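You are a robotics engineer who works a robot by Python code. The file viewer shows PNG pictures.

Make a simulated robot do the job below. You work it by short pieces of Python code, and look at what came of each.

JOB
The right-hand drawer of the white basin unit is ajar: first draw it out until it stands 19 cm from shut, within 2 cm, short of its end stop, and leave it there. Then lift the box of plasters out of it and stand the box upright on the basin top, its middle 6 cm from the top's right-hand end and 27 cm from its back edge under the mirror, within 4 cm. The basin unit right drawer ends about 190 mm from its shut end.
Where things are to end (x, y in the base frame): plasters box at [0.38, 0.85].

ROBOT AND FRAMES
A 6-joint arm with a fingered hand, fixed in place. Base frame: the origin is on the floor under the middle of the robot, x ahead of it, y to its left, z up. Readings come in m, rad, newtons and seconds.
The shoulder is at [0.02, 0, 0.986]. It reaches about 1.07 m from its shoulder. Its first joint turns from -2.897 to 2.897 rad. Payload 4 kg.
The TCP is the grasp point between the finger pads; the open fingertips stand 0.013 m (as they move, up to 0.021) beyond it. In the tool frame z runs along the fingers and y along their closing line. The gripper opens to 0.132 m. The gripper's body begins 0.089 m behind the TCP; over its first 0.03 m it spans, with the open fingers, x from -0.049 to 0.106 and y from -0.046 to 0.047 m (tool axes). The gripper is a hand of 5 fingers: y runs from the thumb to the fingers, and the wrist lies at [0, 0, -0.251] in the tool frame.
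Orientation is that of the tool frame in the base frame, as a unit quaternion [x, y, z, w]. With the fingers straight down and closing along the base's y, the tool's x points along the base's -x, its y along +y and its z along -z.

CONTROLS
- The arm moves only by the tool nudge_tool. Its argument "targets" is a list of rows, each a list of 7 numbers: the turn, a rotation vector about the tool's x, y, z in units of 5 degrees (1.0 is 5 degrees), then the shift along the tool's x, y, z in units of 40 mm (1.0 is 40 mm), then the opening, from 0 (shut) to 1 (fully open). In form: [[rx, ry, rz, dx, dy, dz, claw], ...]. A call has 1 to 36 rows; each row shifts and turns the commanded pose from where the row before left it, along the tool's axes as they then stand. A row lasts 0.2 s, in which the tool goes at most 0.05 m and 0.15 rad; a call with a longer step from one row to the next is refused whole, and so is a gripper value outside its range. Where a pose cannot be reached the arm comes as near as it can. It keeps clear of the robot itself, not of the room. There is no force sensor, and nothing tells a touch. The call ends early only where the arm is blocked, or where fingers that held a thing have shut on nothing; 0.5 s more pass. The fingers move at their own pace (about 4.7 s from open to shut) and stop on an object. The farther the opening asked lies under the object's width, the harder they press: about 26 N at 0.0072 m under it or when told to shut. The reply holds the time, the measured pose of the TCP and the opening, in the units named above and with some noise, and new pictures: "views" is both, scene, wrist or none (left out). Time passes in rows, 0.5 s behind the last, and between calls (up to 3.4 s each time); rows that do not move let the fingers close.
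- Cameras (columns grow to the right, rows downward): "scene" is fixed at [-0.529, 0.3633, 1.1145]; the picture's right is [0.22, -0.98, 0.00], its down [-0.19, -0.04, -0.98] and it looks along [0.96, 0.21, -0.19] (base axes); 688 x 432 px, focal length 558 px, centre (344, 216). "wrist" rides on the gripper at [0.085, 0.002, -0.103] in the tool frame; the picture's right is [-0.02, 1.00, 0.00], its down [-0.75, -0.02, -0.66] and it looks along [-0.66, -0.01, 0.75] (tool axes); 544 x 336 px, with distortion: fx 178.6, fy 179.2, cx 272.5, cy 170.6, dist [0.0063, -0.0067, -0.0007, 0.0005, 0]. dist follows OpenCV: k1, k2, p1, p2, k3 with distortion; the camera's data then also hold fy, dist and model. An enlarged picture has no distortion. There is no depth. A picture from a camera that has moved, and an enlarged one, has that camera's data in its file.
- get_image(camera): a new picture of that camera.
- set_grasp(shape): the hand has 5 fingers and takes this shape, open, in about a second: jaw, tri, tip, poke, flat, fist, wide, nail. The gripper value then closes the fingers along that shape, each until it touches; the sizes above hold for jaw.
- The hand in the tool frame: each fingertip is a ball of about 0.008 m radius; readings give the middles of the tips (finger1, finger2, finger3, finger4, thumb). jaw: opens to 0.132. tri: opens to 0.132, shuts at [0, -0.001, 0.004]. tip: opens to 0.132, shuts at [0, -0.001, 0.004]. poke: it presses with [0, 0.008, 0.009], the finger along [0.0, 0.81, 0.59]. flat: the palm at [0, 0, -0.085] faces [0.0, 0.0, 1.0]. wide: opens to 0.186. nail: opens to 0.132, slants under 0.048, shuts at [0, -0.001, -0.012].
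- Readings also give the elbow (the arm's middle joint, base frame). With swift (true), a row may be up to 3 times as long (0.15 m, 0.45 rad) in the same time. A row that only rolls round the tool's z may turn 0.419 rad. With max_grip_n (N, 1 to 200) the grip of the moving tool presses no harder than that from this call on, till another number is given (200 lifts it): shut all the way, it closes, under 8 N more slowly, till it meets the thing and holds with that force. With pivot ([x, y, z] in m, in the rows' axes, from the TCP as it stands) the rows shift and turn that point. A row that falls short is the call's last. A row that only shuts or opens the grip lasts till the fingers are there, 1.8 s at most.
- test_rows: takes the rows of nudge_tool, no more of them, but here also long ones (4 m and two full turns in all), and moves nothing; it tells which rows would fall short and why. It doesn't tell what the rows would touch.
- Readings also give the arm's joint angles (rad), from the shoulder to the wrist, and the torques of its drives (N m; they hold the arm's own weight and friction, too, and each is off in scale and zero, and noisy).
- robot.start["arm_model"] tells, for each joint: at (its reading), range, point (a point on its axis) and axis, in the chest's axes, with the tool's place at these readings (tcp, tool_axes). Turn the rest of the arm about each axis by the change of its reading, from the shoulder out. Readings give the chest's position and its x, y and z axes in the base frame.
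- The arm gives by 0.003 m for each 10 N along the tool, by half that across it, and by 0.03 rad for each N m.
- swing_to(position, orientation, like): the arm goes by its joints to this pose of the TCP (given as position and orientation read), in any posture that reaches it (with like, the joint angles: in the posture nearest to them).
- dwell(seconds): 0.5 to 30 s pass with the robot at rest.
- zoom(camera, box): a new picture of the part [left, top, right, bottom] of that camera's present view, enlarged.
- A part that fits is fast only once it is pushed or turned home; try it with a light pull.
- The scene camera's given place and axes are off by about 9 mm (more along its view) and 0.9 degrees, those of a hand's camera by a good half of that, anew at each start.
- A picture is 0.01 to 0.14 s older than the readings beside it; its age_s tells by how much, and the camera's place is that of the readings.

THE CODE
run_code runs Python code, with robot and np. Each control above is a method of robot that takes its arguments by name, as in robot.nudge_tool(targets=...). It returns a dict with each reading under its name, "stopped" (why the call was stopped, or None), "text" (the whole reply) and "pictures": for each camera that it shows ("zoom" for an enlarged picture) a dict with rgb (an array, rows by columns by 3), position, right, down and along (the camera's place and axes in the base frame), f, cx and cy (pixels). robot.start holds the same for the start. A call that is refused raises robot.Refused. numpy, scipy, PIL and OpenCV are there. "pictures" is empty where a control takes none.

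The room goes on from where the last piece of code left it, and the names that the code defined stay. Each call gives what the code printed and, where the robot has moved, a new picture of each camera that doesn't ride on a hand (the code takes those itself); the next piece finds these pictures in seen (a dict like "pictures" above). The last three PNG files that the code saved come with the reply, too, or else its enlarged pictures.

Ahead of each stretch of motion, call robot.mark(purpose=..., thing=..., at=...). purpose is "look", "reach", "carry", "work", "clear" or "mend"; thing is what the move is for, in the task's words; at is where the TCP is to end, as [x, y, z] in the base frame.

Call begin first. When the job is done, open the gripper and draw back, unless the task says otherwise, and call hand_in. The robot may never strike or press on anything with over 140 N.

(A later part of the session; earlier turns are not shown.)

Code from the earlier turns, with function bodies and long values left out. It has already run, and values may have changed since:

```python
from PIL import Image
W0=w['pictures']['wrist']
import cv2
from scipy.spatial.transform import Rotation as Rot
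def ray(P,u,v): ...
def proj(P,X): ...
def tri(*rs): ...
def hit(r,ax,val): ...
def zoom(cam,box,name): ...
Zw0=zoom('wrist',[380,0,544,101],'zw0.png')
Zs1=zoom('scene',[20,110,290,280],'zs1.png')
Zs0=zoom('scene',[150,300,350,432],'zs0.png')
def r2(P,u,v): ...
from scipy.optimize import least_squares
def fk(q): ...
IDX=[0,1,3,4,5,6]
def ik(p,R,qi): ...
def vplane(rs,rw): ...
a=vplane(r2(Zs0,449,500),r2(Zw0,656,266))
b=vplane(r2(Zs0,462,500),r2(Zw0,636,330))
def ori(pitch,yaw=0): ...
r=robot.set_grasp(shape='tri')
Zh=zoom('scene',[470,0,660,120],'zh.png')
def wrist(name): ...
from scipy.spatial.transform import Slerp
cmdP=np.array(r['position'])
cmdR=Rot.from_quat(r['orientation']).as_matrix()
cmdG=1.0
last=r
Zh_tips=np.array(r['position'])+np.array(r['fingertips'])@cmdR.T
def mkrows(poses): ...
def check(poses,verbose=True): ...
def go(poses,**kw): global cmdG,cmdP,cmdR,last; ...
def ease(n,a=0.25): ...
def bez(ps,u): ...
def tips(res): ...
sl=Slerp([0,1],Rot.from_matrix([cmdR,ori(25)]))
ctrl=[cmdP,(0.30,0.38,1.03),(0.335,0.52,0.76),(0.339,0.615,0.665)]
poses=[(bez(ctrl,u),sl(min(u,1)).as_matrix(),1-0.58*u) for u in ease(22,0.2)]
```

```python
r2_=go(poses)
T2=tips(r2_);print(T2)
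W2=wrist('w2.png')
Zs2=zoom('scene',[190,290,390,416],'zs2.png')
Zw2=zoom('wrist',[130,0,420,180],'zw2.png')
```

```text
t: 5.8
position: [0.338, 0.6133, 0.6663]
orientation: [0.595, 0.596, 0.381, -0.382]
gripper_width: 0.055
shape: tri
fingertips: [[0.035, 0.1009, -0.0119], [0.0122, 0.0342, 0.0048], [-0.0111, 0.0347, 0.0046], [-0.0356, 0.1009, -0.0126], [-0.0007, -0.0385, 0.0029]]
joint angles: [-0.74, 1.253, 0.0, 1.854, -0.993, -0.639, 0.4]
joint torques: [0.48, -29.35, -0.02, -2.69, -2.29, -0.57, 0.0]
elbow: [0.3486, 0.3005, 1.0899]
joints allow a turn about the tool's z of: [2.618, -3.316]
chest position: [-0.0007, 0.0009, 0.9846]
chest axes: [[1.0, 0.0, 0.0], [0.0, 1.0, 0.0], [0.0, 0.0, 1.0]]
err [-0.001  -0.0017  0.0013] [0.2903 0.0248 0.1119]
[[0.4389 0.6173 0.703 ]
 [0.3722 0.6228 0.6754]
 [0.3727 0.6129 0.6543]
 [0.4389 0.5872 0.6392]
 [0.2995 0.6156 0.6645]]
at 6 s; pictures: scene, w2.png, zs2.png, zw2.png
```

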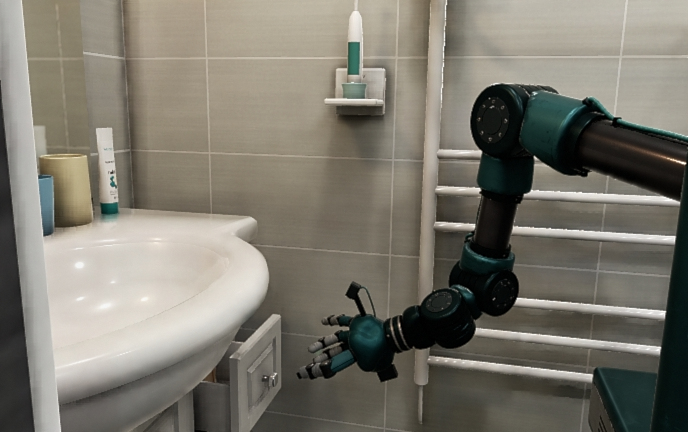

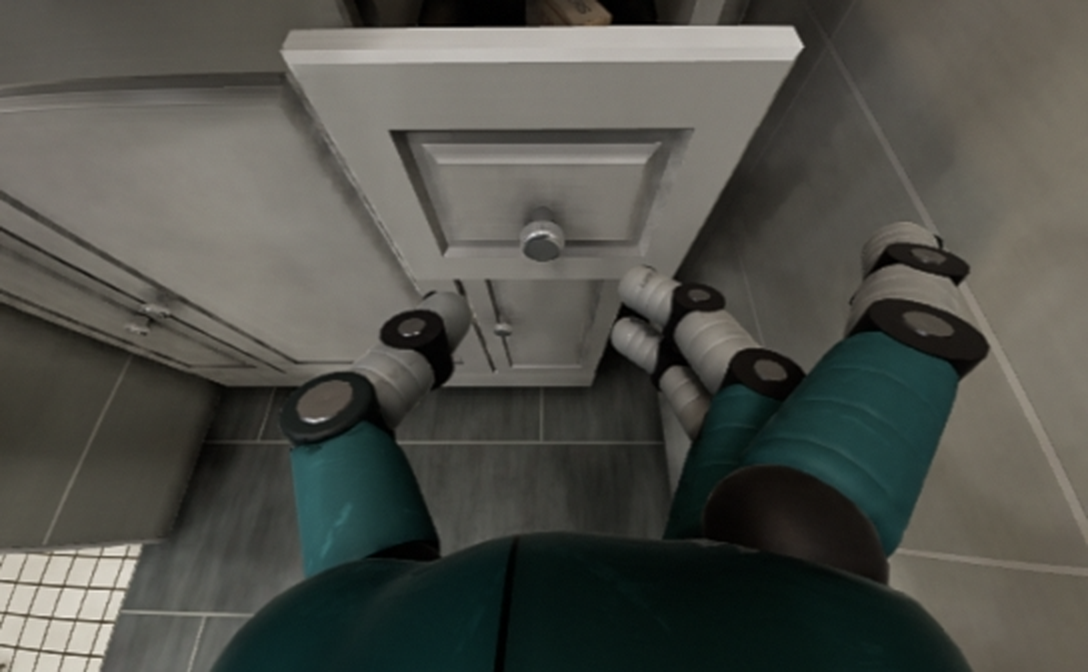

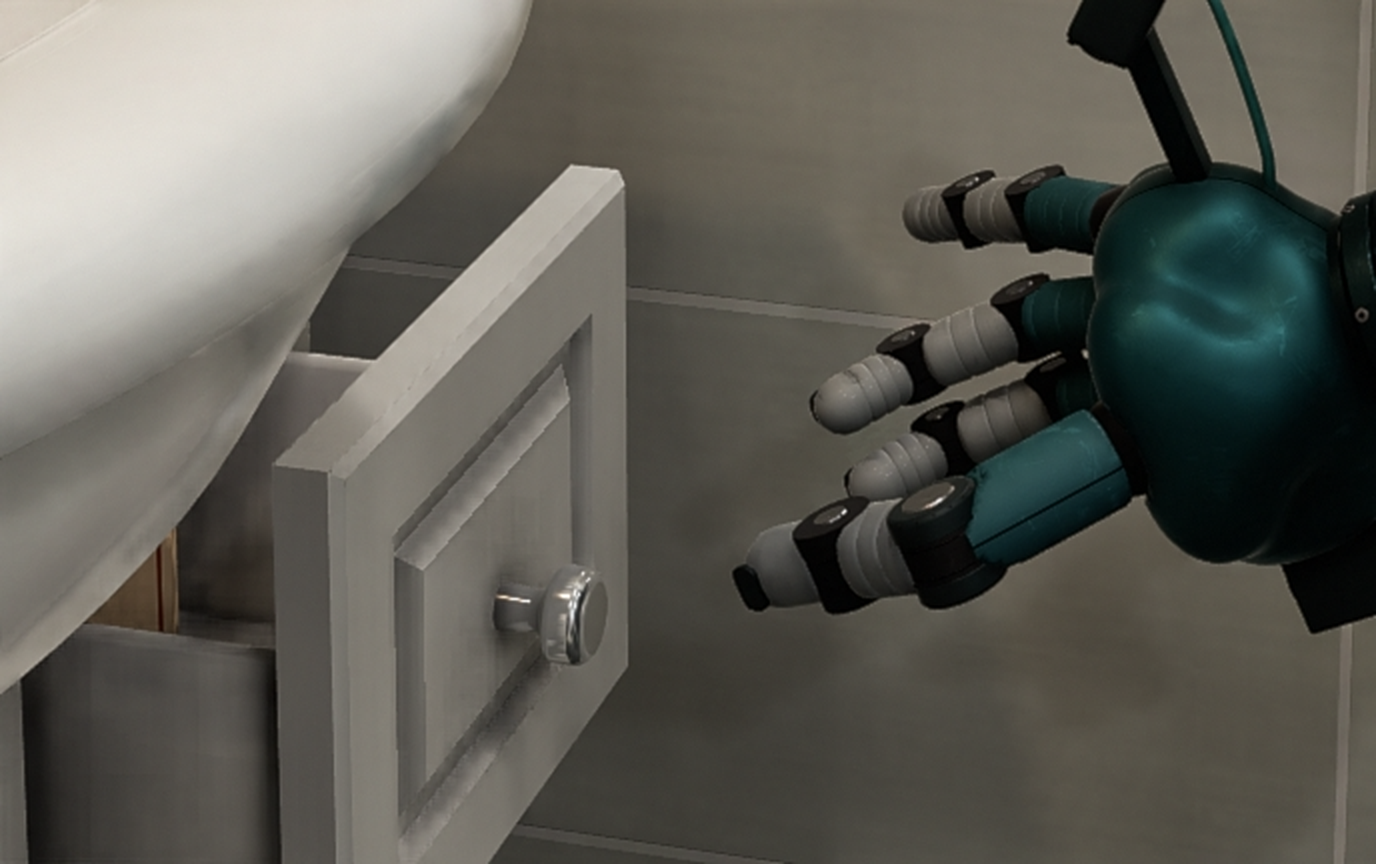

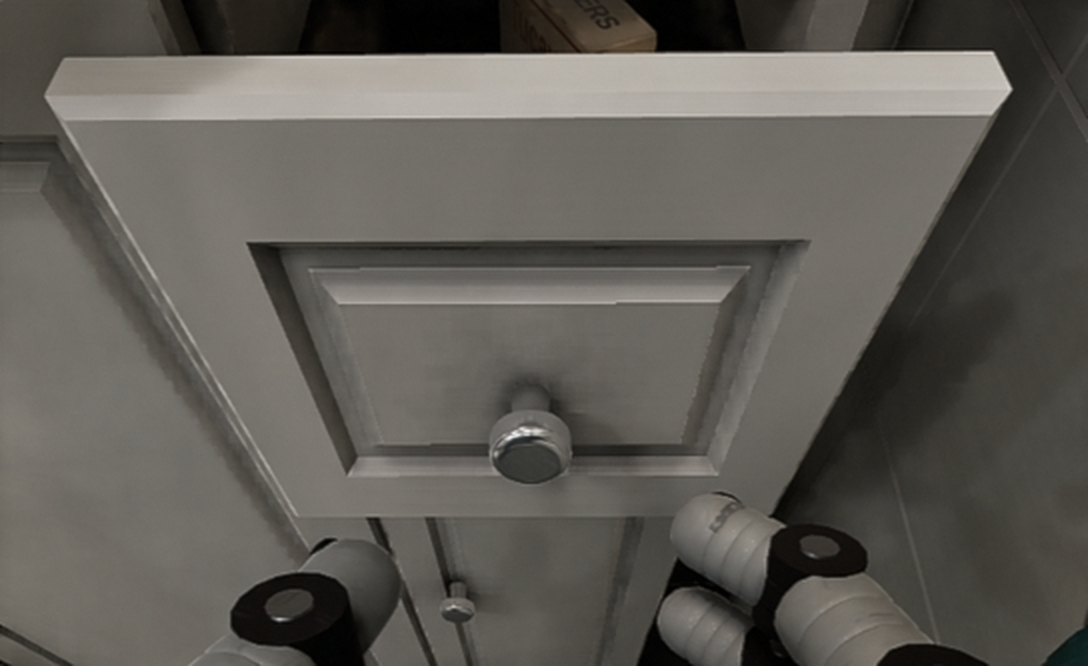

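```python
def corr(P,c):
    A=np.c_[P['right'],P['down'],P['along']]
    A2=A@Rot.from_rotvec(c[:3]).as_matrix()
    Q=dict(P);Q['position']=np.array(P['position'])+A@c[3:6];Q['right'],Q['down'],Q['along']=A2.T
    return Q
def isS(P): return P['position'][0]<-.4
par=dict(x0=.24,x1=.438,z0=.57,z1=.72,yf=.703,yb=.72,fr=.03,ky=.678,yaw=0.,ch=.003,dy=.78,dkx=.3,dkz=.4,dz0=.16)
def D(p,x,y,z):
    c=np.array([.34,.70,0]);return c+Rot.from_euler('z',p['yaw']).apply(np.array([x,y,z])-c)
kn=lambda p:D(p,(p['x0']+p['x1'])/2,p['ky'],(p['z0']+p['z1'])/2)
TBr=lambda p:D(p,p['x1'],p['yb'],p['z1']);TBl=lambda p:D(p,p['x0'],p['yb'],p['z1'])
PTr=lambda p:D(p,p['x1']-p['fr'],p['yf'],p['z1']-p['fr']);PTl=lambda p:D(p,p['x0']+p['fr'],p['yf'],p['z1']-p['fr'])
PBr=lambda p:D(p,p['x1']-p['fr'],p['yf'],p['z0']+p['fr']);PBl=lambda p:D(p,p['x0']+p['fr'],p['yf'],p['z0']+p['fr'])
FTl=lambda p:D(p,p['x0']+p['ch'],p['yf'],p['z1']-p['ch']);FTr=lambda p:D(p,p['x1']-p['ch'],p['yf'],p['z1']-p['ch'])
FBl=lambda p:D(p,p['x0']+p['ch'],p['yf'],p['z0']+p['ch']);FBr=lambda p:D(p,p['x1']-p['ch'],p['yf'],p['z0']+p['ch'])
dk=lambda p:D(p,p['dkx'],p['dy']-(p['yf']-p['ky']),p['dkz'])
dBr=lambda p:D(p,p['x1']-p['ch'],p['dy'],p['dz0'])
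K=lambda X:(lambda p:np.array(X))
obs=[(Zs2,(594,617),kn,1),(Zw2,(529,461),kn,1),(Zw0,(318,209),kn,1),
(Zs2,(571,165),TBr,1),(Zw2,(993,51),TBr,1),(Zw0,(406,496),TBr,1),
(Zs2,(273,464),TBl,1),(Zw2,(64,58),TBl,1),
(Zs2,(592,314),PTr,1),(Zw2,(811,239),PTr,1),(Zw0,(365,405),PTr,1),
(Zs2,(394,533),PTl,1),(Zw2,(246,242),PTl,1),(Zw0,(407,2),PTl,2),
(Zw2,(719,474),PBr,1),(Zw2,(346,476),PBl,1),(Zs0,(675,778),PBl,1),(Zw0,(239,374),PBr,1),
(Zs2,(346,479),FTl,1),(Zw2,(66,121),FTl,1),(Zs2,(625,186),FTr,1),(Zw2,(993,114),FTr,1),
(Zs2,(628,665),FBr,1),(Zw0,(184,425),FBr,1),(Zw2,(298,517),FBl,1),
(Zw2,(458,613),dk,1),(Zw0,(201,66),dk,1),
(W2,(592,385),dBr,1.5),(W0,(738,82),dBr,1.5),
(Zs2,(843,404),K(T2[1]),2),(Zs2,(877,484),K(T2[2]),2),(Zs2,(930,213),K(T2[0]),2),(Zs2,(778,573),K(T2[4]),3),
(Zh,(162,545),K(Zh_tips[0]),2),(Zh,(275,610),K(Zh_tips[1]),2),(Zh,(1014,610),K(Zh_tips[4]),3),
(Zw2,(708,529),K(T2[1]),4),(Zw2,(691,620),K(T2[2]),4),(Zw2,(355,580),K(T2[4]),6)]
def solve():
    global CS,CW,fit
    keys=list(par)
    def f(x):
        p=dict(zip(keys,x[12:]));res=[]
        for P,uv,fn,sg in obs:
            Q=corr(P,x[:6] if isS(P) else x[6:12])
            e=(proj(Q,fn(p))-((np.array(uv)+.5)/2-.5))/P['f']
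            res+=list(e/(sg*(0.0008 if isS(P) else 0.003)))
        res+=list(x[:3]/.012)+list(x[3:6]/.009)+list(x[6:9]/.007)+list(x[9:12]/.004)
        return np.array(res)
    so=least_squares(f,np.r_[np.zeros(12),[par[k] for k in keys]])
    sd=np.sqrt(np.diag(np.linalg.pinv(so.jac.T@so.jac)))
    CS,CW=so.x[:6],so.x[6:12];fit=dict(zip(keys,so.x[12:]))
    print(CS,CW);print({k:(round(float(v),4),round(float(e),4)) for (k,v),e in zip(fit.items(),sd[12:])})
    print(np.round(np.linalg.norm(so.fun[:-12].reshape(-1,2),axis=1),1))
solve()
C=lambda P:corr(P,CS if isS(P) else CW)
print('knob',kn(fit),'open',fit['dy']-fit['yf'])
kx=kn(fit)[0]
for uv in [(572,564),(572,665),(556,614),(585,615),(503,606)]: print(hit(r2(C(Zs2),*uv),0,kx))
print('door edge',hit(r2(C(Zs0),318,700),0,fit['x0']-.003))
```

```text
[-0.0018 -0.0096 -0.0241  0.0047  0.0086  0.0021] [ 0.0098  0.0075 -0.0084 -0.0017  0.0073  0.0009]
{'x0': (0.2388, 0.0011), 'x1': (0.4349, 0.001), 'z0': (0.5567, 0.0014), 'z1': (0.7077, 0.0011), 'yf': (0.7027, 0.001), 'yb': (0.7198, 0.001), 'fr': (0.0303, 0.0003), 'ky': (0.6752, 0.001), 'yaw': (-0.0006, 0.0045), 'ch': (0.0032, 0.0002), 'dy': (0.8038, 0.0087), 'dkx': (0.2739, 0.0027), 'dkz': (0.3257, 0.0163), 'dz0': (-0.0139, 0.0222)}
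[ 6.8  2.7  3.2  1.3  1.8  3.6  0.6  0.1  1.6  1.2  4.3  1.7  2.5 24.4
  1.   1.8  1.3  2.5  0.9  0.8  1.3  1.3  1.1  2.4  2.1  1.1  1.   2.5
  1.4  1.4  1.   1.2  0.4  1.4  0.2  1.2  0.6  0.6  0.9]
knob [0.3368 0.6752 0.6322] open 0.10103049065729253
[0.3368 0.6829 0.6404]
[0.3368 0.683  0.612 ]
[0.3368 0.6874 0.6258]
[0.3368 0.6794 0.6266]
[0.3368 0.702  0.626 ]
door edge [0.2358 0.7842 0.6139]
at 6 s; pictures: none, as the robot has not moved
```

```python
obs.pop(13)
par.update(kx=.338,kz=.635)
kn0=kn
kn=lambda p:D(p,p['kx'],p['ky'],p['kz'])
obs=[(P,uv,kn if fn is kn0 else fn,sg) for P,uv,fn,sg in obs]
solve()
print('knob',kn(fit),'open',fit['dy']-fit['yf'])
kx=kn(fit)[0]
for uv in [(572,564),(572,665),(556,614),(585,615),(503,606)]: print(hit(r2(C(Zs2),*uv),0,kx))
print('door edge',hit(r2(C(Zs0),318,700),0,fit['x0']-.006))
for uv in [(0,332),(195,390),(556,501),(835,587)]: print(hit(r2(C(Zw0),*uv),0,fit['x1']-.003))
print(hit(r2(C(Zw0),556,501),2,fit['z1']+.003),hit(r2(C(Zw0),885,0),2,fit['z1']+.003))
print('floor',hit(r2(C(W0),682,141),2,0),hit(r2(C(W0),584,141),2,0),hit(r2(C(W0),706,32),2,0),hit(r2(C(W2),541,441),2,0),hit(r2(C(W2),663,442),2,0))
```

```text
[-0.0007 -0.0042 -0.0206 -0.0018  0.0097 -0.0027] [ 0.0017  0.0053 -0.0118 -0.0014  0.0052 -0.0018]
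{'x0': (0.2368, 0.0011), 'x1': (0.4359, 0.001), 'z0': (0.556, 0.0015), 'z1': (0.7083, 0.0011), 'yf': (0.7051, 0.001), 'yb': (0.7221, 0.001), 'fr': (0.0301, 0.0003), 'ky': (0.6796, 0.0011), 'yaw': (-0.0031, 0.0047), 'ch': (0.0031, 0.0002), 'dy': (0.7916, 0.0081), 'dkx': (0.2766, 0.0026), 'dkz': (0.3384, 0.0155), 'dz0': (0.0045, 0.021), 'kx': (0.336, 0.001), 'kz': (0.626, 0.0014)}
[0.2 0.3 0.3 0.3 0.4 0.9 0.1 0.3 0.5 0.3 1.2 0.9 0.2 0.4 0.6 0.3 0.1 0.2
 0.7 0.4 0.5 0.6 0.5 0.7 0.7 0.7 1.5 1.1 0.4 0.6 0.6 1.3 0.9 0.4 0.4 0.4
 0.3 1. ]
knob [0.336  0.6797 0.626 ] open 0.08644345664818787
[0.336  0.6854 0.6399]
[0.336  0.6856 0.6115]
[0.336  0.6899 0.6253]
[0.336  0.6819 0.6261]
[0.336  0.7045 0.6255]
door edge [0.2308 0.7853 0.6163]
[0.4329 0.7781 0.1616]
[0.4329 0.7741 0.4507]
[0.4329 0.7649 0.7374]
[0.4329 0.7608 0.8594]
[0.4389 0.7911 0.7113] [0.276  0.791  0.7113]
floor [0.5812 0.6647 0.    ] [0.5787 0.3581 0.    ] [0.3232 0.666  0.    ] [0.3225 0.6712 0.    ] [0.5833 0.6693 0.    ]
at 6 s; pictures: none, as the robot has not moved
```

```python
robot.mark(purpose='reach',thing='knob of the right-hand drawer',at=[0.3355,0.685,0.627])
sl=Slerp([0,1],Rot.from_matrix([cmdR,ori(22)]))
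ctrl=[cmdP,(0.336,0.65,0.635),(0.3355,0.685,0.627)]
poses=[(bez(ctrl,u),sl(min(u,1)).as_matrix(),0.42-0.08*u) for u in ease(7,0.35)]
r3=go(poses)
T3=tips(r3);print(T3)
W3=wrist('w3.png')
Zs3=zoom('scene',[210,325,340,407],'zs3.png')
Zw3=zoom('wrist',[190,90,360,195],'zw3.png')
```

```text
t: 7.7
position: [0.3339, 0.6857, 0.6278]
orientation: [0.586, 0.586, 0.395, -0.396]
gripper_width: 0.0445
shape: tri
fingertips: [[0.0347, 0.1032, -0.0119], [0.0126, 0.0318, 0.0043], [-0.0122, 0.0315, 0.0047], [-0.0349, 0.1028, -0.0123], [-0.0002, -0.0323, 0.003]]
joint angles: [-0.841, 1.372, 0.0, 1.606, -0.908, -0.67, 0.578]
joint torques: [-0.27, -31.53, -0.26, -3.3, -1.94, -0.78, -0.01]
elbow: [0.3221, 0.3388, 1.0332]
joints allow a turn about the tool's z of: [2.443, -3.491]
chest position: [-0.0007, 0.0009, 0.9846]
chest axes: [[1.0, 0.0, 0.0], [0.0, 1.0, 0.0], [0.0, 0.0, 1.0]]
err [-0.0016  0.0007  0.0008] [0.032  0.0672 0.0453]
[[0.4371 0.6877 0.6643]
 [0.3657 0.6944 0.6378]
 [0.3654 0.6855 0.6147]
 [0.4367 0.6613 0.5999]
 [0.3016 0.6884 0.6265]]
at 8 s; pictures: scene, w3.png, zs3.png, zw3.png
```

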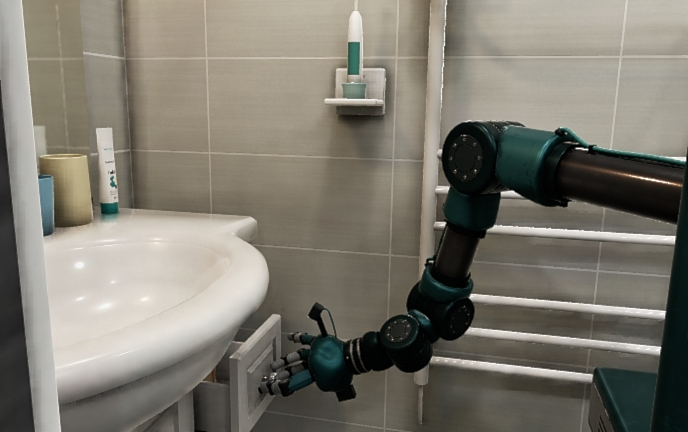

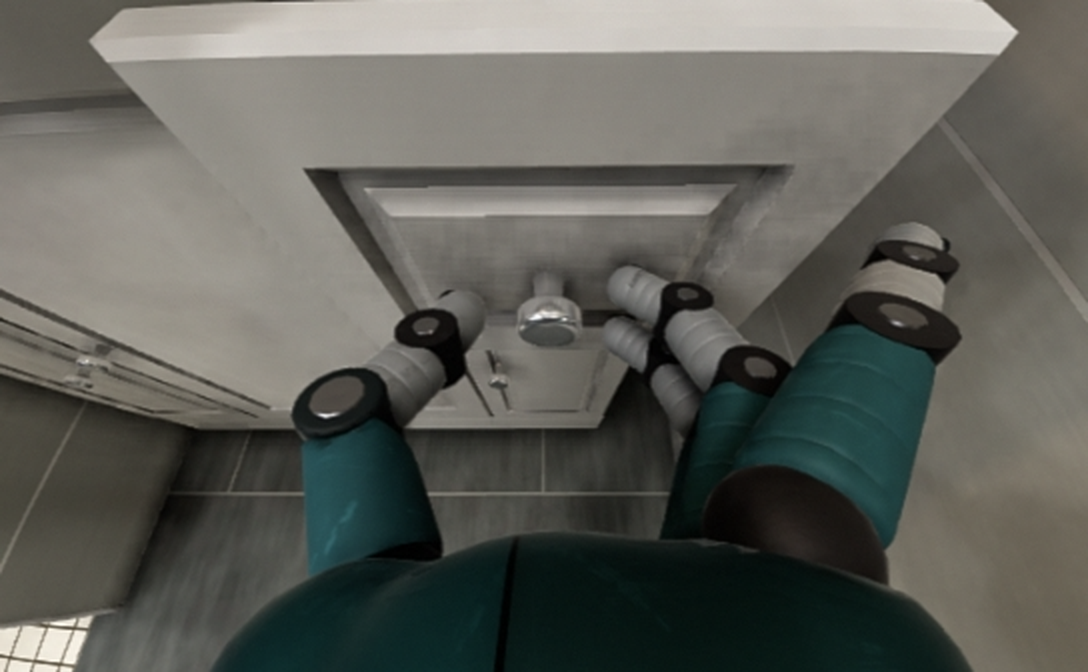

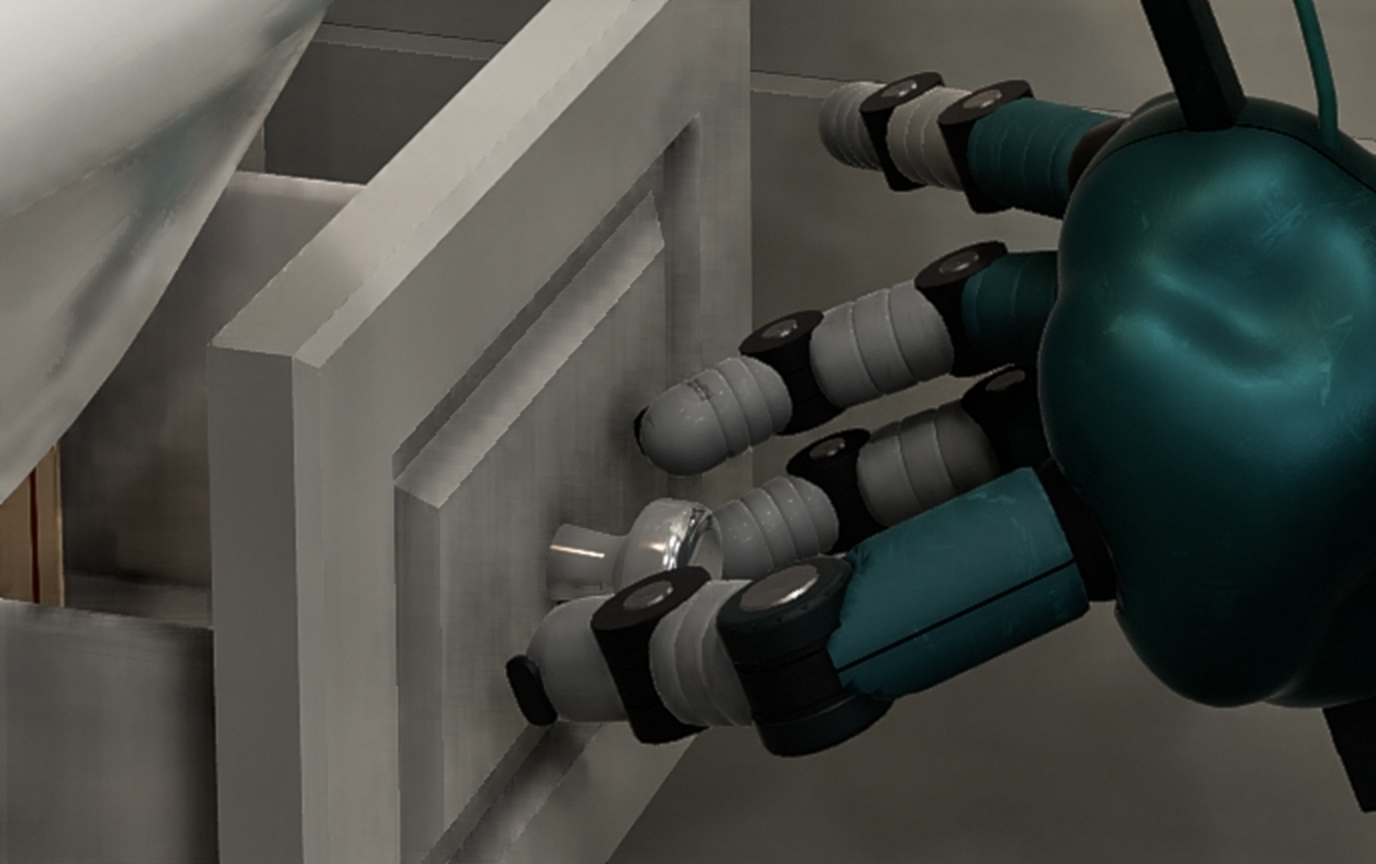

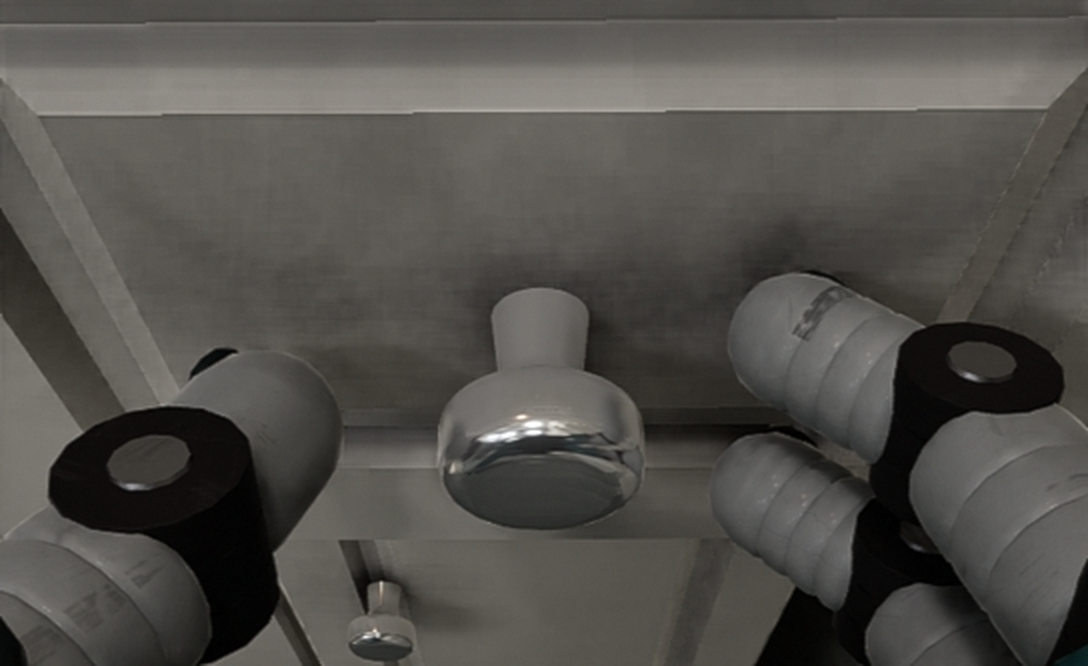

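```python
robot.mark(purpose='work',thing='right-hand drawer, by its knob',at=[0.3355,0.573,0.627])
r4=go([(cmdP,cmdR,0.0)],max_grip_n=22)
print(tips(r4))
Zs4=zoom('scene',[210,325,340,407],'zs4.png')
Zw4=zoom('wrist',[190,90,360,195],'zw4.png')
```

```text
t: 10.4
position: [0.3343, 0.6859, 0.6278]
orientation: [0.586, 0.587, 0.395, -0.396]
gripper_width: 0.0145
shape: tri
fingertips: [[0.0352, 0.0924, -0.004], [0.0114, 0.0067, 0.0035], [-0.0116, 0.0163, 0.005], [-0.0351, 0.0921, -0.0042], [-0.0001, -0.0176, 0.0019]]
joint angles: [-0.843, 1.37, 0.0, 1.607, -0.904, -0.67, 0.579]
joint torques: [1.2, -30.17, 0.13, -2.57, -1.43, -0.4, 0.13]
elbow: [0.321, 0.3393, 1.0368]
joints allow a turn about the tool's z of: [2.443, -3.491]
chest position: [-0.0007, 0.0009, 0.9846]
chest axes: [[1.0, 0.0, 0.0], [0.0, 1.0, 0.0], [0.0, 0.0, 1.0]]
err [-0.0012  0.0009  0.0008] [-0.0133  0.0219  0.1124]
[[0.4267 0.6956 0.6619]
 [0.341  0.6934 0.6371]
 [0.3506 0.6862 0.6152]
 [0.4264 0.669  0.5968]
 [0.3167 0.6876 0.627 ]]
at 10 s; pictures: scene, zs4.png, zw4.png
```

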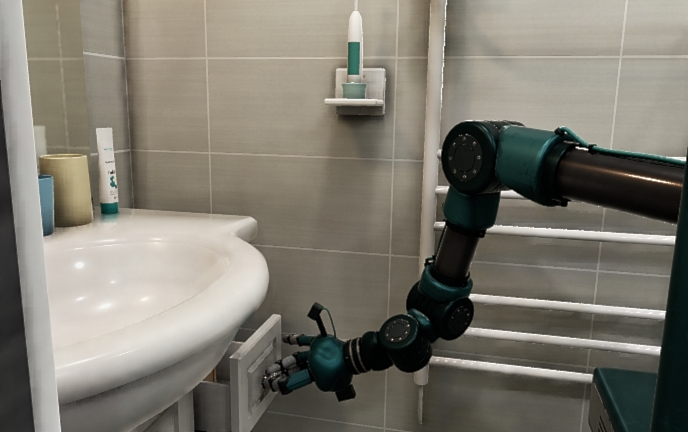

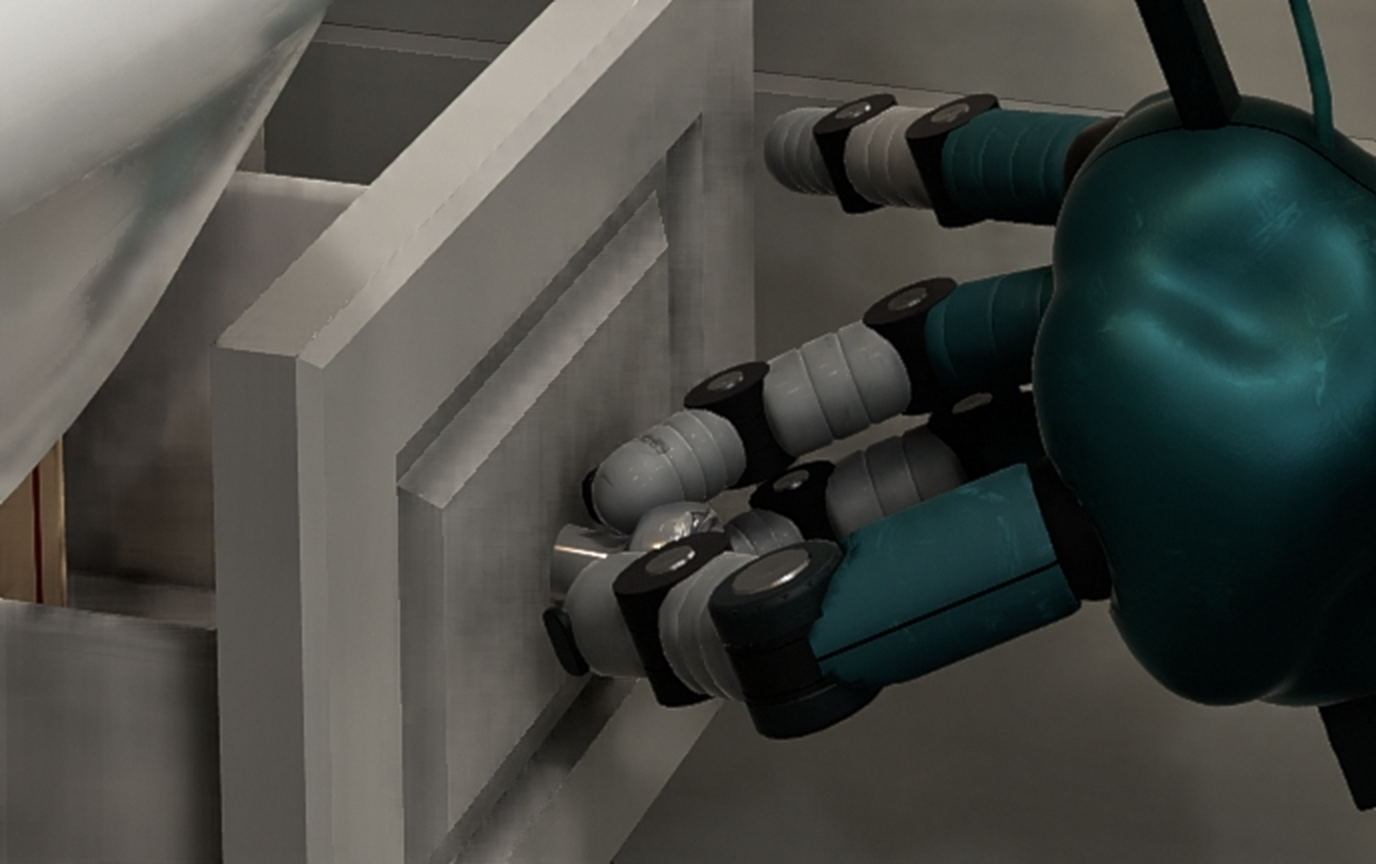

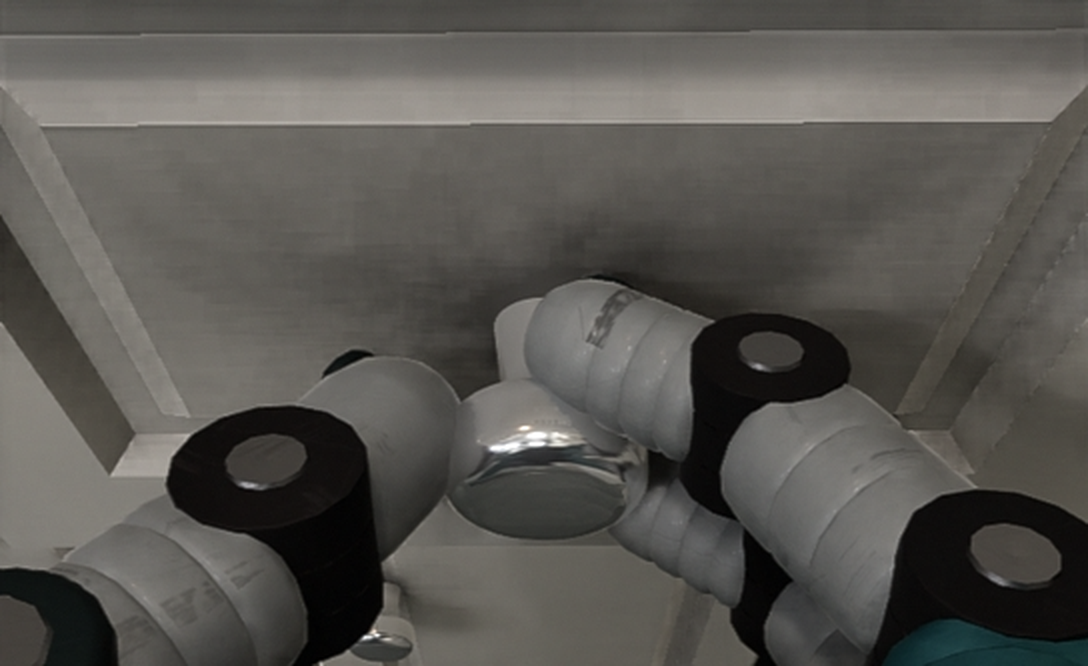

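```python
poses=[(cmdP+np.array([0,-0.112*u,0]),cmdR,0.0) for u in ease(14,0.35)]
t=robot.test_rows(targets=mkrows(poses))['text'];print(t)
q,e=ik(poses[-1][0],cmdR,last['joint angles']);print(q,e,fk(q)[2][3:5])
if 'every row is in reach' in t and fk(q)[2][3:5,0].max()<0.43:
    r5=go(poses)
    print(tips(r5))
    W5=wrist('w5.png')
    Zs5=zoom('scene',[180,300,390,432],'zs5.png')
```

```text
every row is in reach
fingertips at the last pose, as now bent (base frame): [[0.426, 0.582, 0.662], [0.341, 0.581, 0.638], [0.35, 0.573, 0.615], [0.426, 0.556, 0.597], [0.316, 0.574, 0.627]]
[-0.654   1.3868  0.      1.877  -1.1802 -0.6505  0.1426] 2.8963006728333116e-13 [[0.3807 0.2765 1.0291]
 [0.386  0.2805 0.753 ]]
t: 13.5
position: [0.335, 0.5737, 0.629]
orientation: [0.588, 0.584, 0.397, -0.394]
gripper_width: 0.0134
shape: tri
fingertips: [[0.0342, 0.082, 0.0009], [0.0123, 0.0065, 0.0053], [-0.0116, 0.0163, 0.005], [-0.0345, 0.0766, 0.0034], [-0.0001, -0.0176, 0.0019]]
joint angles: [-0.658, 1.384, 0.0, 1.885, -1.183, -0.661, 0.14]
joint torques: [0.45, -27.51, 0.23, -0.19, -2.14, 0.11, -0.02]
elbow: [0.3784, 0.2782, 1.031]
joints allow a turn about the tool's z of: [2.793, -3.142]
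chest position: [-0.0007, 0.0009, 0.9846]
chest axes: [[1.0, 0.0, 0.0], [0.0, 1.0, 0.0], [0.0, 0.0, 1.0]]
err [-0.0005  0.0007  0.002 ] [ 0.032  -0.0203 -0.4047]
[[0.4171 0.5867 0.6604]
 [0.3416 0.5832 0.6384]
 [0.3513 0.5739 0.6164]
 [0.4115 0.5634 0.5958]
 [0.3174 0.5755 0.6282]]
at 14 s; pictures: scene, w5.png, zs5.png
```

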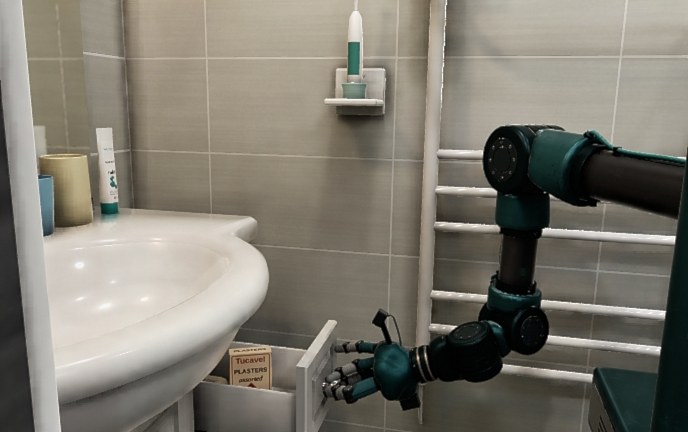

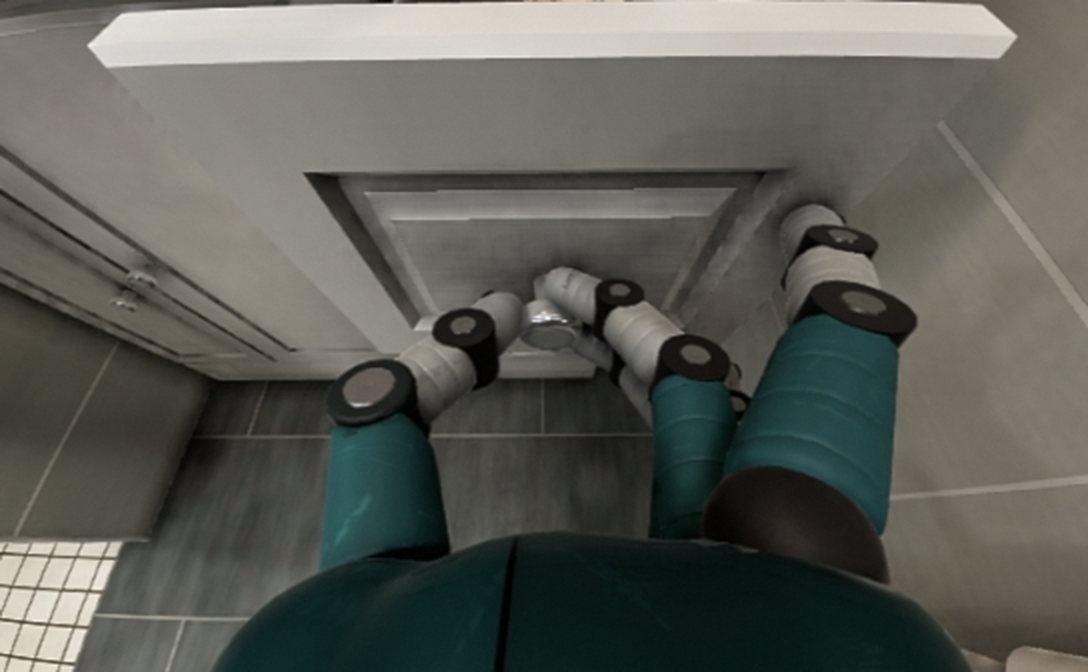

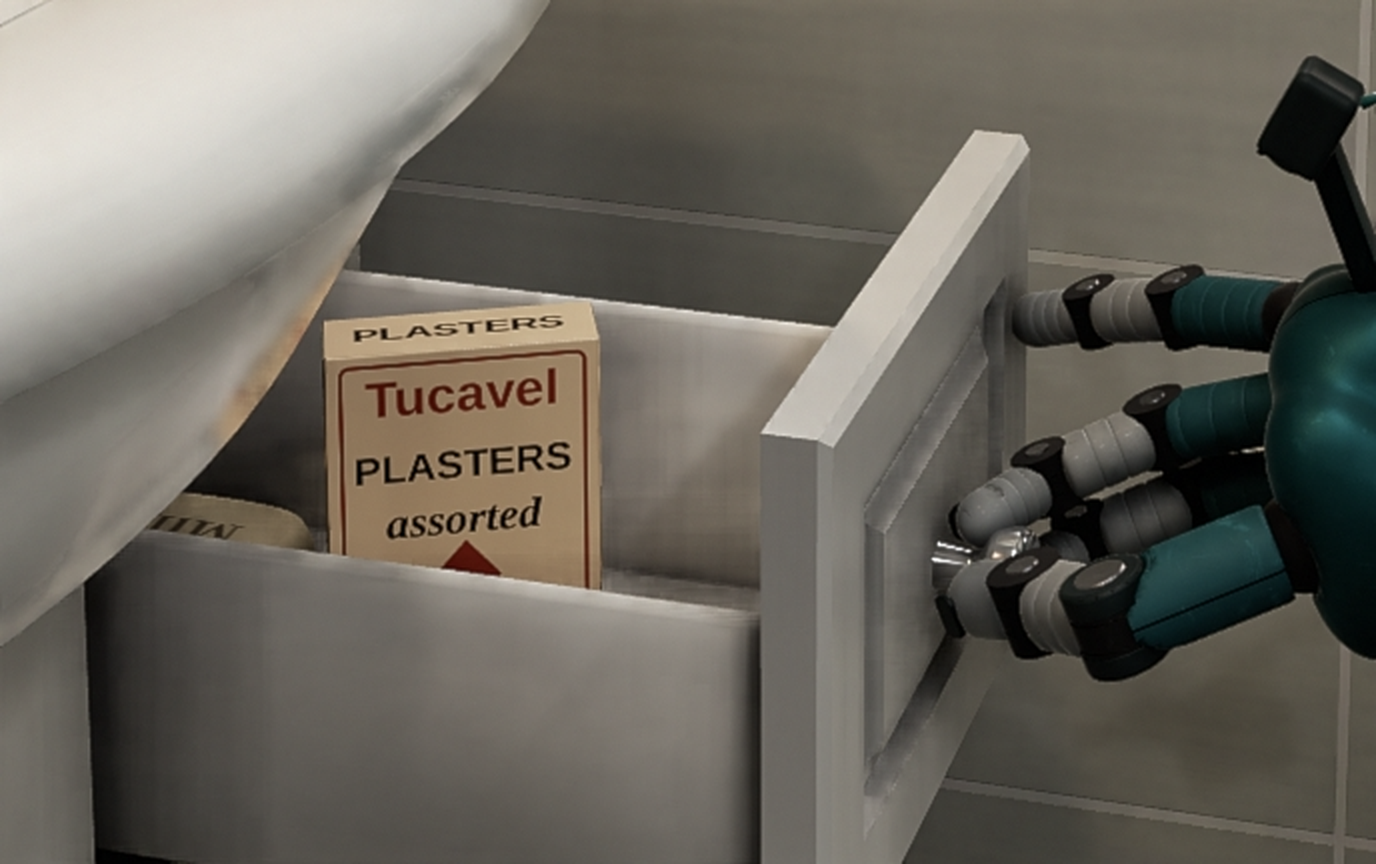

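```python
par.update(pull=.113,bx=.35,by=.725,bz=.665,bw=.07,bt=.024,ba=.35,bz0=.57)
sh=lambda fn:(lambda p:fn(p)-np.array([0,p['pull'],0]))
def B(sx,sy,top=True,back=False):
    def f(p):
        X=np.array([p['bx'],p['by'],p['bz'] if top else p['bz0']])+Rot.from_euler('z',p['ba']).apply([sx*p['bt']/2,sy*p['bw']/2,0])
        return X+(np.array([0,p['pull'],0]) if back else 0)
    return f
obs+=[(W3,(303,168),PTl,1.5),(W3,(795,164),PTr,1.5),(W3,(123,10),TBl,1.5),(W3,(107,63),FTl,1.5),(W3,(1000,54),FTr,1.5),(Zw3,(543,490),kn,1),(Zw3,(380,646),dk,1),(W3,(598,427),dBr,1.5),
(W5,(303,172),sh(PTl),1.5),(W5,(124,13),sh(TBl),1.5),(W5,(981,4),sh(TBr),1.5),(W5,(105,68),sh(FTl),1.5),(W5,(999,58),sh(FTr),1.5),
(Zs5,(976,130),sh(TBr),1),(Zs5,(761,432),sh(TBl),1),(Zs5,(832,447),sh(FTl),1),(Zs5,(1029,150),sh(FTr),1),
(Zs5,(326,361),B(-1,1),1),(Zs5,(599,339),B(-1,-1),1),(Zs5,(592,301),B(1,-1),1),(Zs5,(323,321),B(1,1),1),
(Zw0,(656,266),B(-1,-1,True,True),1),(Zw0,(636,330),B(1,-1,True,True),1),(Zw0,(655,169),B(-1,1,False,True),1),(Zw2,(657,34),B(1,-1,True,True),1)]
solve()
print('face now',fit['yf']-fit['pull'])
print('door edge',hit(r2(C(Zs0),318,700),0,fit['x0']-.006))
for uv in [(0,332),(195,390)]: print(hit(r2(C(Zw0),*uv),0,fit['x1']))
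print('carcass edge',hit(r2(C(Zs5),360,255),0,fit['x1']+.002))
print('side near',hit(r2(C(Zs5),700,612),0,.262),'far',hit(r2(C(Zs5),800,323),0,.412))
print('top corner',tri(r2(C(Zs1),1207,590),r2(C(Zw0),842,632)))
print(hit(r2(C(Zs1),1170,541),0,0.44),hit(r2(C(Zs1),590,503),0,0.44))
```

```text
[ 0.0015 -0.0127 -0.0225  0.0061  0.0118 -0.0063] [-0.0042  0.0069 -0.0175 -0.0005  0.0052 -0.0029]
{'x0': (0.2361, 0.0009), 'x1': (0.4377, 0.0008), 'z0': (0.5528, 0.0012), 'z1': (0.7069, 0.001), 'yf': (0.7064, 0.0008), 'yb': (0.7238, 0.0008), 'fr': (0.0304, 0.0002), 'ky': (0.6807, 0.0009), 'yaw': (0.0077, 0.0028), 'ch': (0.0029, 0.0001), 'dy': (0.7855, 0.0038), 'dkx': (0.2793, 0.0015), 'dkz': (0.3475, 0.0083), 'dz0': (0.0155, 0.012), 'kx': (0.3368, 0.0009), 'kz': (0.6235, 0.0013), 'pull': (0.1132, 0.0003), 'bx': (0.3511, 0.001), 'by': (0.7358, 0.001), 'bz': (0.667, 0.0011), 'bw': (0.0743, 0.0008), 'bt': (0.0254, 0.001), 'ba': (0.4438, 0.0145), 'bz0': (0.5647, 0.0024)}
[0.1 0.5 0.2 0.6 1.8 0.3 0.7 0.3 0.8 0.5 1.3 0.9 0.3 1.  0.8 1.1 0.3 0.4
 1.4 1.2 1.3 0.7 0.3 0.7 0.3 1.  1.4 1.5 0.7 1.1 0.9 1.4 1.1 1.  0.7 1.
 0.7 0.9 1.8 2.3 2.6 2.3 2.1 0.2 1.1 1.2 0.8 2.2 1.8 2.3 2.7 0.2 0.8 1.3
 0.7 0.7 0.3 0.4 0.5 0.7 0.6 0.7 0.2]
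face now 0.5932125189913457
door edge [0.2301 0.786  0.6139]
[0.4377 0.7846 0.1455]
[0.4377 0.7887 0.4277]
carcass edge [0.4397 0.8066 0.6438]
side near [0.262  0.6344 0.6435] far [0.412  0.6563 0.6524]
top corner (array([0.4415, 0.7562, 0.8777]), [0.001601300214119201, 0.0016013002141191512])
[0.44   0.7713 0.8971] [0.44   1.0169 0.8966]
at 14 s; pictures: none, as the robot has not moved
```

```python
Zs6=zoom('scene',[310,300,490,420],'zs6.png')
im=np.array(Image.open('zs6.png'))
Rm=Rot.from_quat(r5['orientation']).as_matrix();Pm=np.array(r5['position'])
im2=im.copy()
for xt in np.arange(-.08,.121,.02):
    for zt in np.arange(-.26,.001,.02):
        uv=proj(C(Zs6),Pm+Rm@[xt,0,zt])*2+.5
        cv2.circle(im2,(int(uv[0]),int(uv[1])),3,(255,255,0) if abs(xt)<1e-6 or abs(round(zt*10)-zt*10)<1e-6 else (255,0,0),-1)
im2=np.clip(255*(im2/255.)**.6,0,255).astype(np.uint8)
Image.fromarray(im2).save('zs6.png')
```

```text
at 14 s; pictures: zs6.png
```

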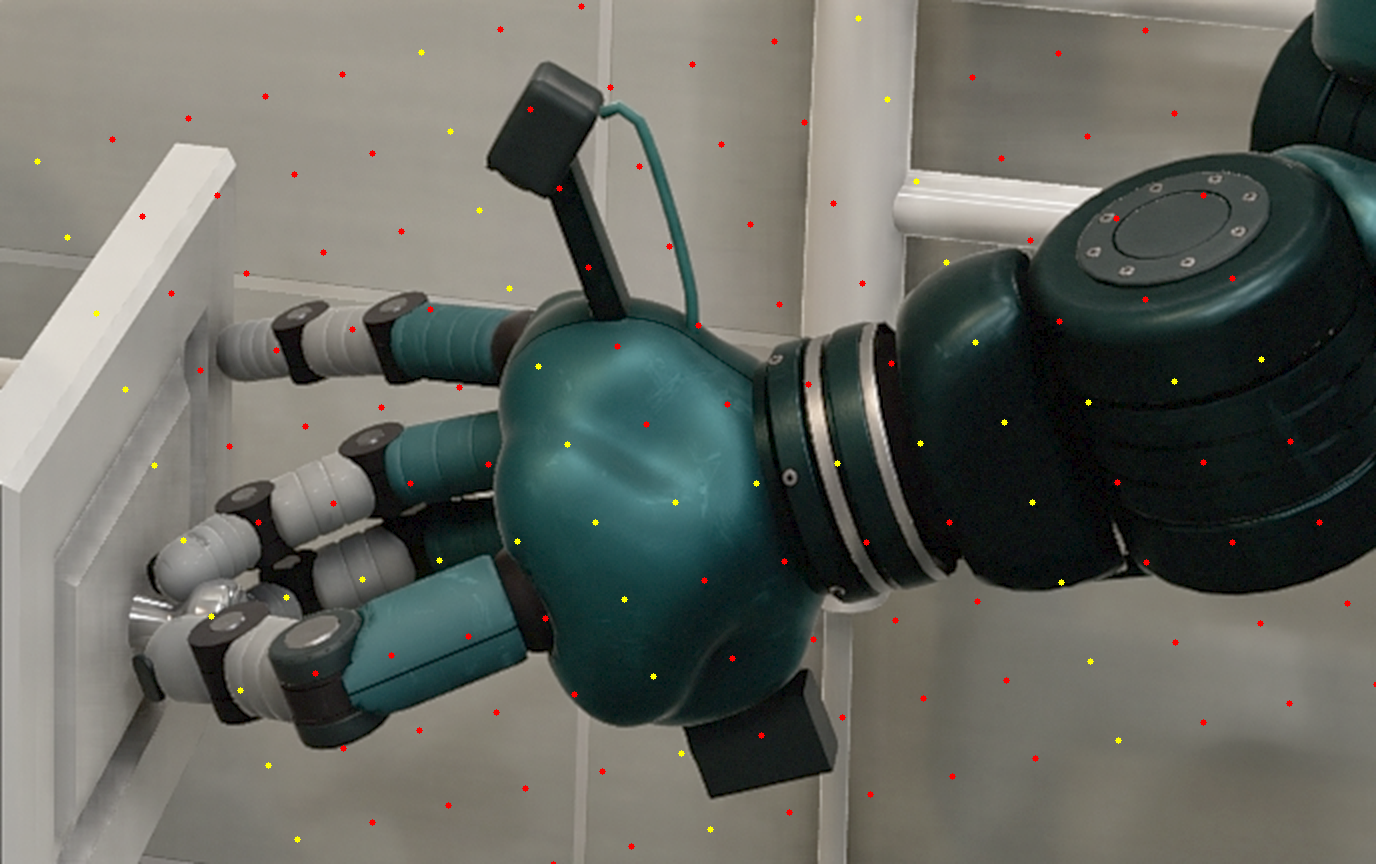

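```python
def gridbox(lo,hi,n=6):
    return np.array(np.meshgrid(*[np.linspace(a,b,n) for a,b in zip(lo,hi)])).reshape(3,-1).T
def cyl(rad,z0,z1):
    return np.array([[rad*np.cos(a),rad*np.sin(a),z] for a in np.linspace(0,6.28,24) for z in np.linspace(z0,z1,10)])
HP={'tag':gridbox([-.07,-.015,-.135],[-.05,.015,-.10]),'body':gridbox([-.05,-.04,-.14],[.05,.046,-.088],9),'wrist':np.r_[cyl(.037,-.18,-.14),cyl(.048,-.30,-.18)],
'fing':gridbox([-.045,.02,-.085],[.045,.058,-.015],9),'ftip':gridbox([-.043,.015,-.015],[.043,.045,.013],5),'thumb':gridbox([-.014,-.07,-.085],[.014,-.02,.012]),
'cam':np.array([[x,y,z] for x,z in [(.092,-.104),(.108,-.126),(.098,-.138),(.08,-.112),(.106,-.115)] for y in (-.016,0,.018)])}
OB={'front':([.236,.593,.553],[.438,.611,.707]),'knob':([.322,.567,.61],[.351,.593,.639]),'sideL':([.25,.61,.56],[.264,.9,.653]),'sideR':([.41,.61,.56],[.424,.9,.653]),'fascia':([-.5,.785,.709],[.44,1.1,.86]),'top':([-.5,.755,.855],[.443,1.12,.897]),'bowl':([-.3,.66,.8],[.255,.8,.897]),'shelf':([.49,.53,1.08],[.6,.64,1.35]),'rad':([.505,-.1,.55],[.6,.455,1.8])}
def clear(P,R,extra=None,skip=()):
    out=[]
    H=dict(HP); H.update(extra or {})
    for hn,h in H.items():
        X=P+h@R.T
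        for on,(lo,hi) in OB.items():
            if (hn,on) in skip: continue
            d=np.maximum(np.array(lo)-X,X-np.array(hi))
            dist=np.where(d.max(1)>0,np.linalg.norm(np.maximum(d,0),axis=1),d.max(1)).min()
            out.append((round(float(dist),3),hn,on))
    return sorted(out)[:3]
for pitch in [52,55,58,61]:
  for s0,h0 in [(-.005,-.028),(0,-.024),(0,-.018)]:
    R=ori(pitch,25);P=np.array([.351,.736,.667+h0])+s0*np.array([-np.sin(.44),np.cos(.44),0])
    Pp=np.array([.378,.845+s0,.897+.102+h0])
    q,e=ik(Pp,ori(pitch,-22),[-1.1,.9,0,.8,0,.8,1.5])
    print(pitch,s0,h0,clear(P,R),'place elbow',q[3].round(2),round(e,4))
q,e=ik(P,R,last['joint angles']);print(q,e,fk(q)[2][3:6])
```

```text
52 -0.005 -0.028 [(-0.007, 'fing', 'sideR'), (-0.007, 'tag', 'front'), (-0.002, 'ftip', 'sideR')] place elbow 0.8 0.0
52 0 -0.024 [(-0.007, 'fing', 'sideR'), (-0.003, 'tag', 'front'), (-0.0, 'ftip', 'sideR')] place elbow 0.75 0.0
52 0 -0.018 [(-0.006, 'fing', 'sideR'), (-0.0, 'ftip', 'sideR'), (-0.0, 'tag', 'front')] place elbow 0.74 0.0
55 -0.005 -0.028 [(-0.007, 'fing', 'sideR'), (-0.003, 'tag', 'front'), (-0.002, 'ftip', 'sideR')] place elbow 0.69 0.0
55 0 -0.024 [(-0.007, 'fing', 'sideR'), (-0.0, 'ftip', 'sideR'), (0.001, 'tag', 'front')] place elbow 0.63 0.0
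55 0 -0.018 [(-0.006, 'fing', 'sideR'), (-0.0, 'ftip', 'sideR'), (0.004, 'tag', 'front')] place elbow 0.61 0.0
58 -0.005 -0.028 [(-0.007, 'fing', 'sideR'), (-0.003, 'ftip', 'sideR'), (0.002, 'tag', 'front')] place elbow 0.54 0.0
58 0 -0.024 [(-0.007, 'fing', 'sideR'), (-0.001, 'ftip', 'sideR'), (0.007, 'tag', 'front')] place elbow 0.44 0.0
58 0 -0.018 [(-0.006, 'fing', 'sideR'), (-0.001, 'ftip', 'sideR'), (0.01, 'fing', 'fascia')] place elbow 0.41 0.0
61 -0.005 -0.028 [(-0.007, 'fing', 'sideR'), (-0.003, 'ftip', 'sideR'), (0.007, 'tag', 'front')] place elbow 0.2 0.0011
61 0 -0.024 [(-0.006, 'fing', 'sideR'), (-0.001, 'ftip', 'sideR'), (0.008, 'cam', 'fascia')] place elbow 0.2 0.0054
61 0 -0.018 [(-0.005, 'fing', 'sideR'), (-0.001, 'ftip', 'sideR'), (0.007, 'fing', 'fascia')] place elbow 0.2 0.0066
[-0.9672  1.2908  0.      1.0175 -0.4976  0.5032  0.8473] 2.1762659676781044e-09 [[0.2744 0.369  1.0725]
 [0.4046 0.5578 0.9186]
 [0.4026 0.6257 0.8689]]
at 14 s; pictures: none, as the robot has not moved
```

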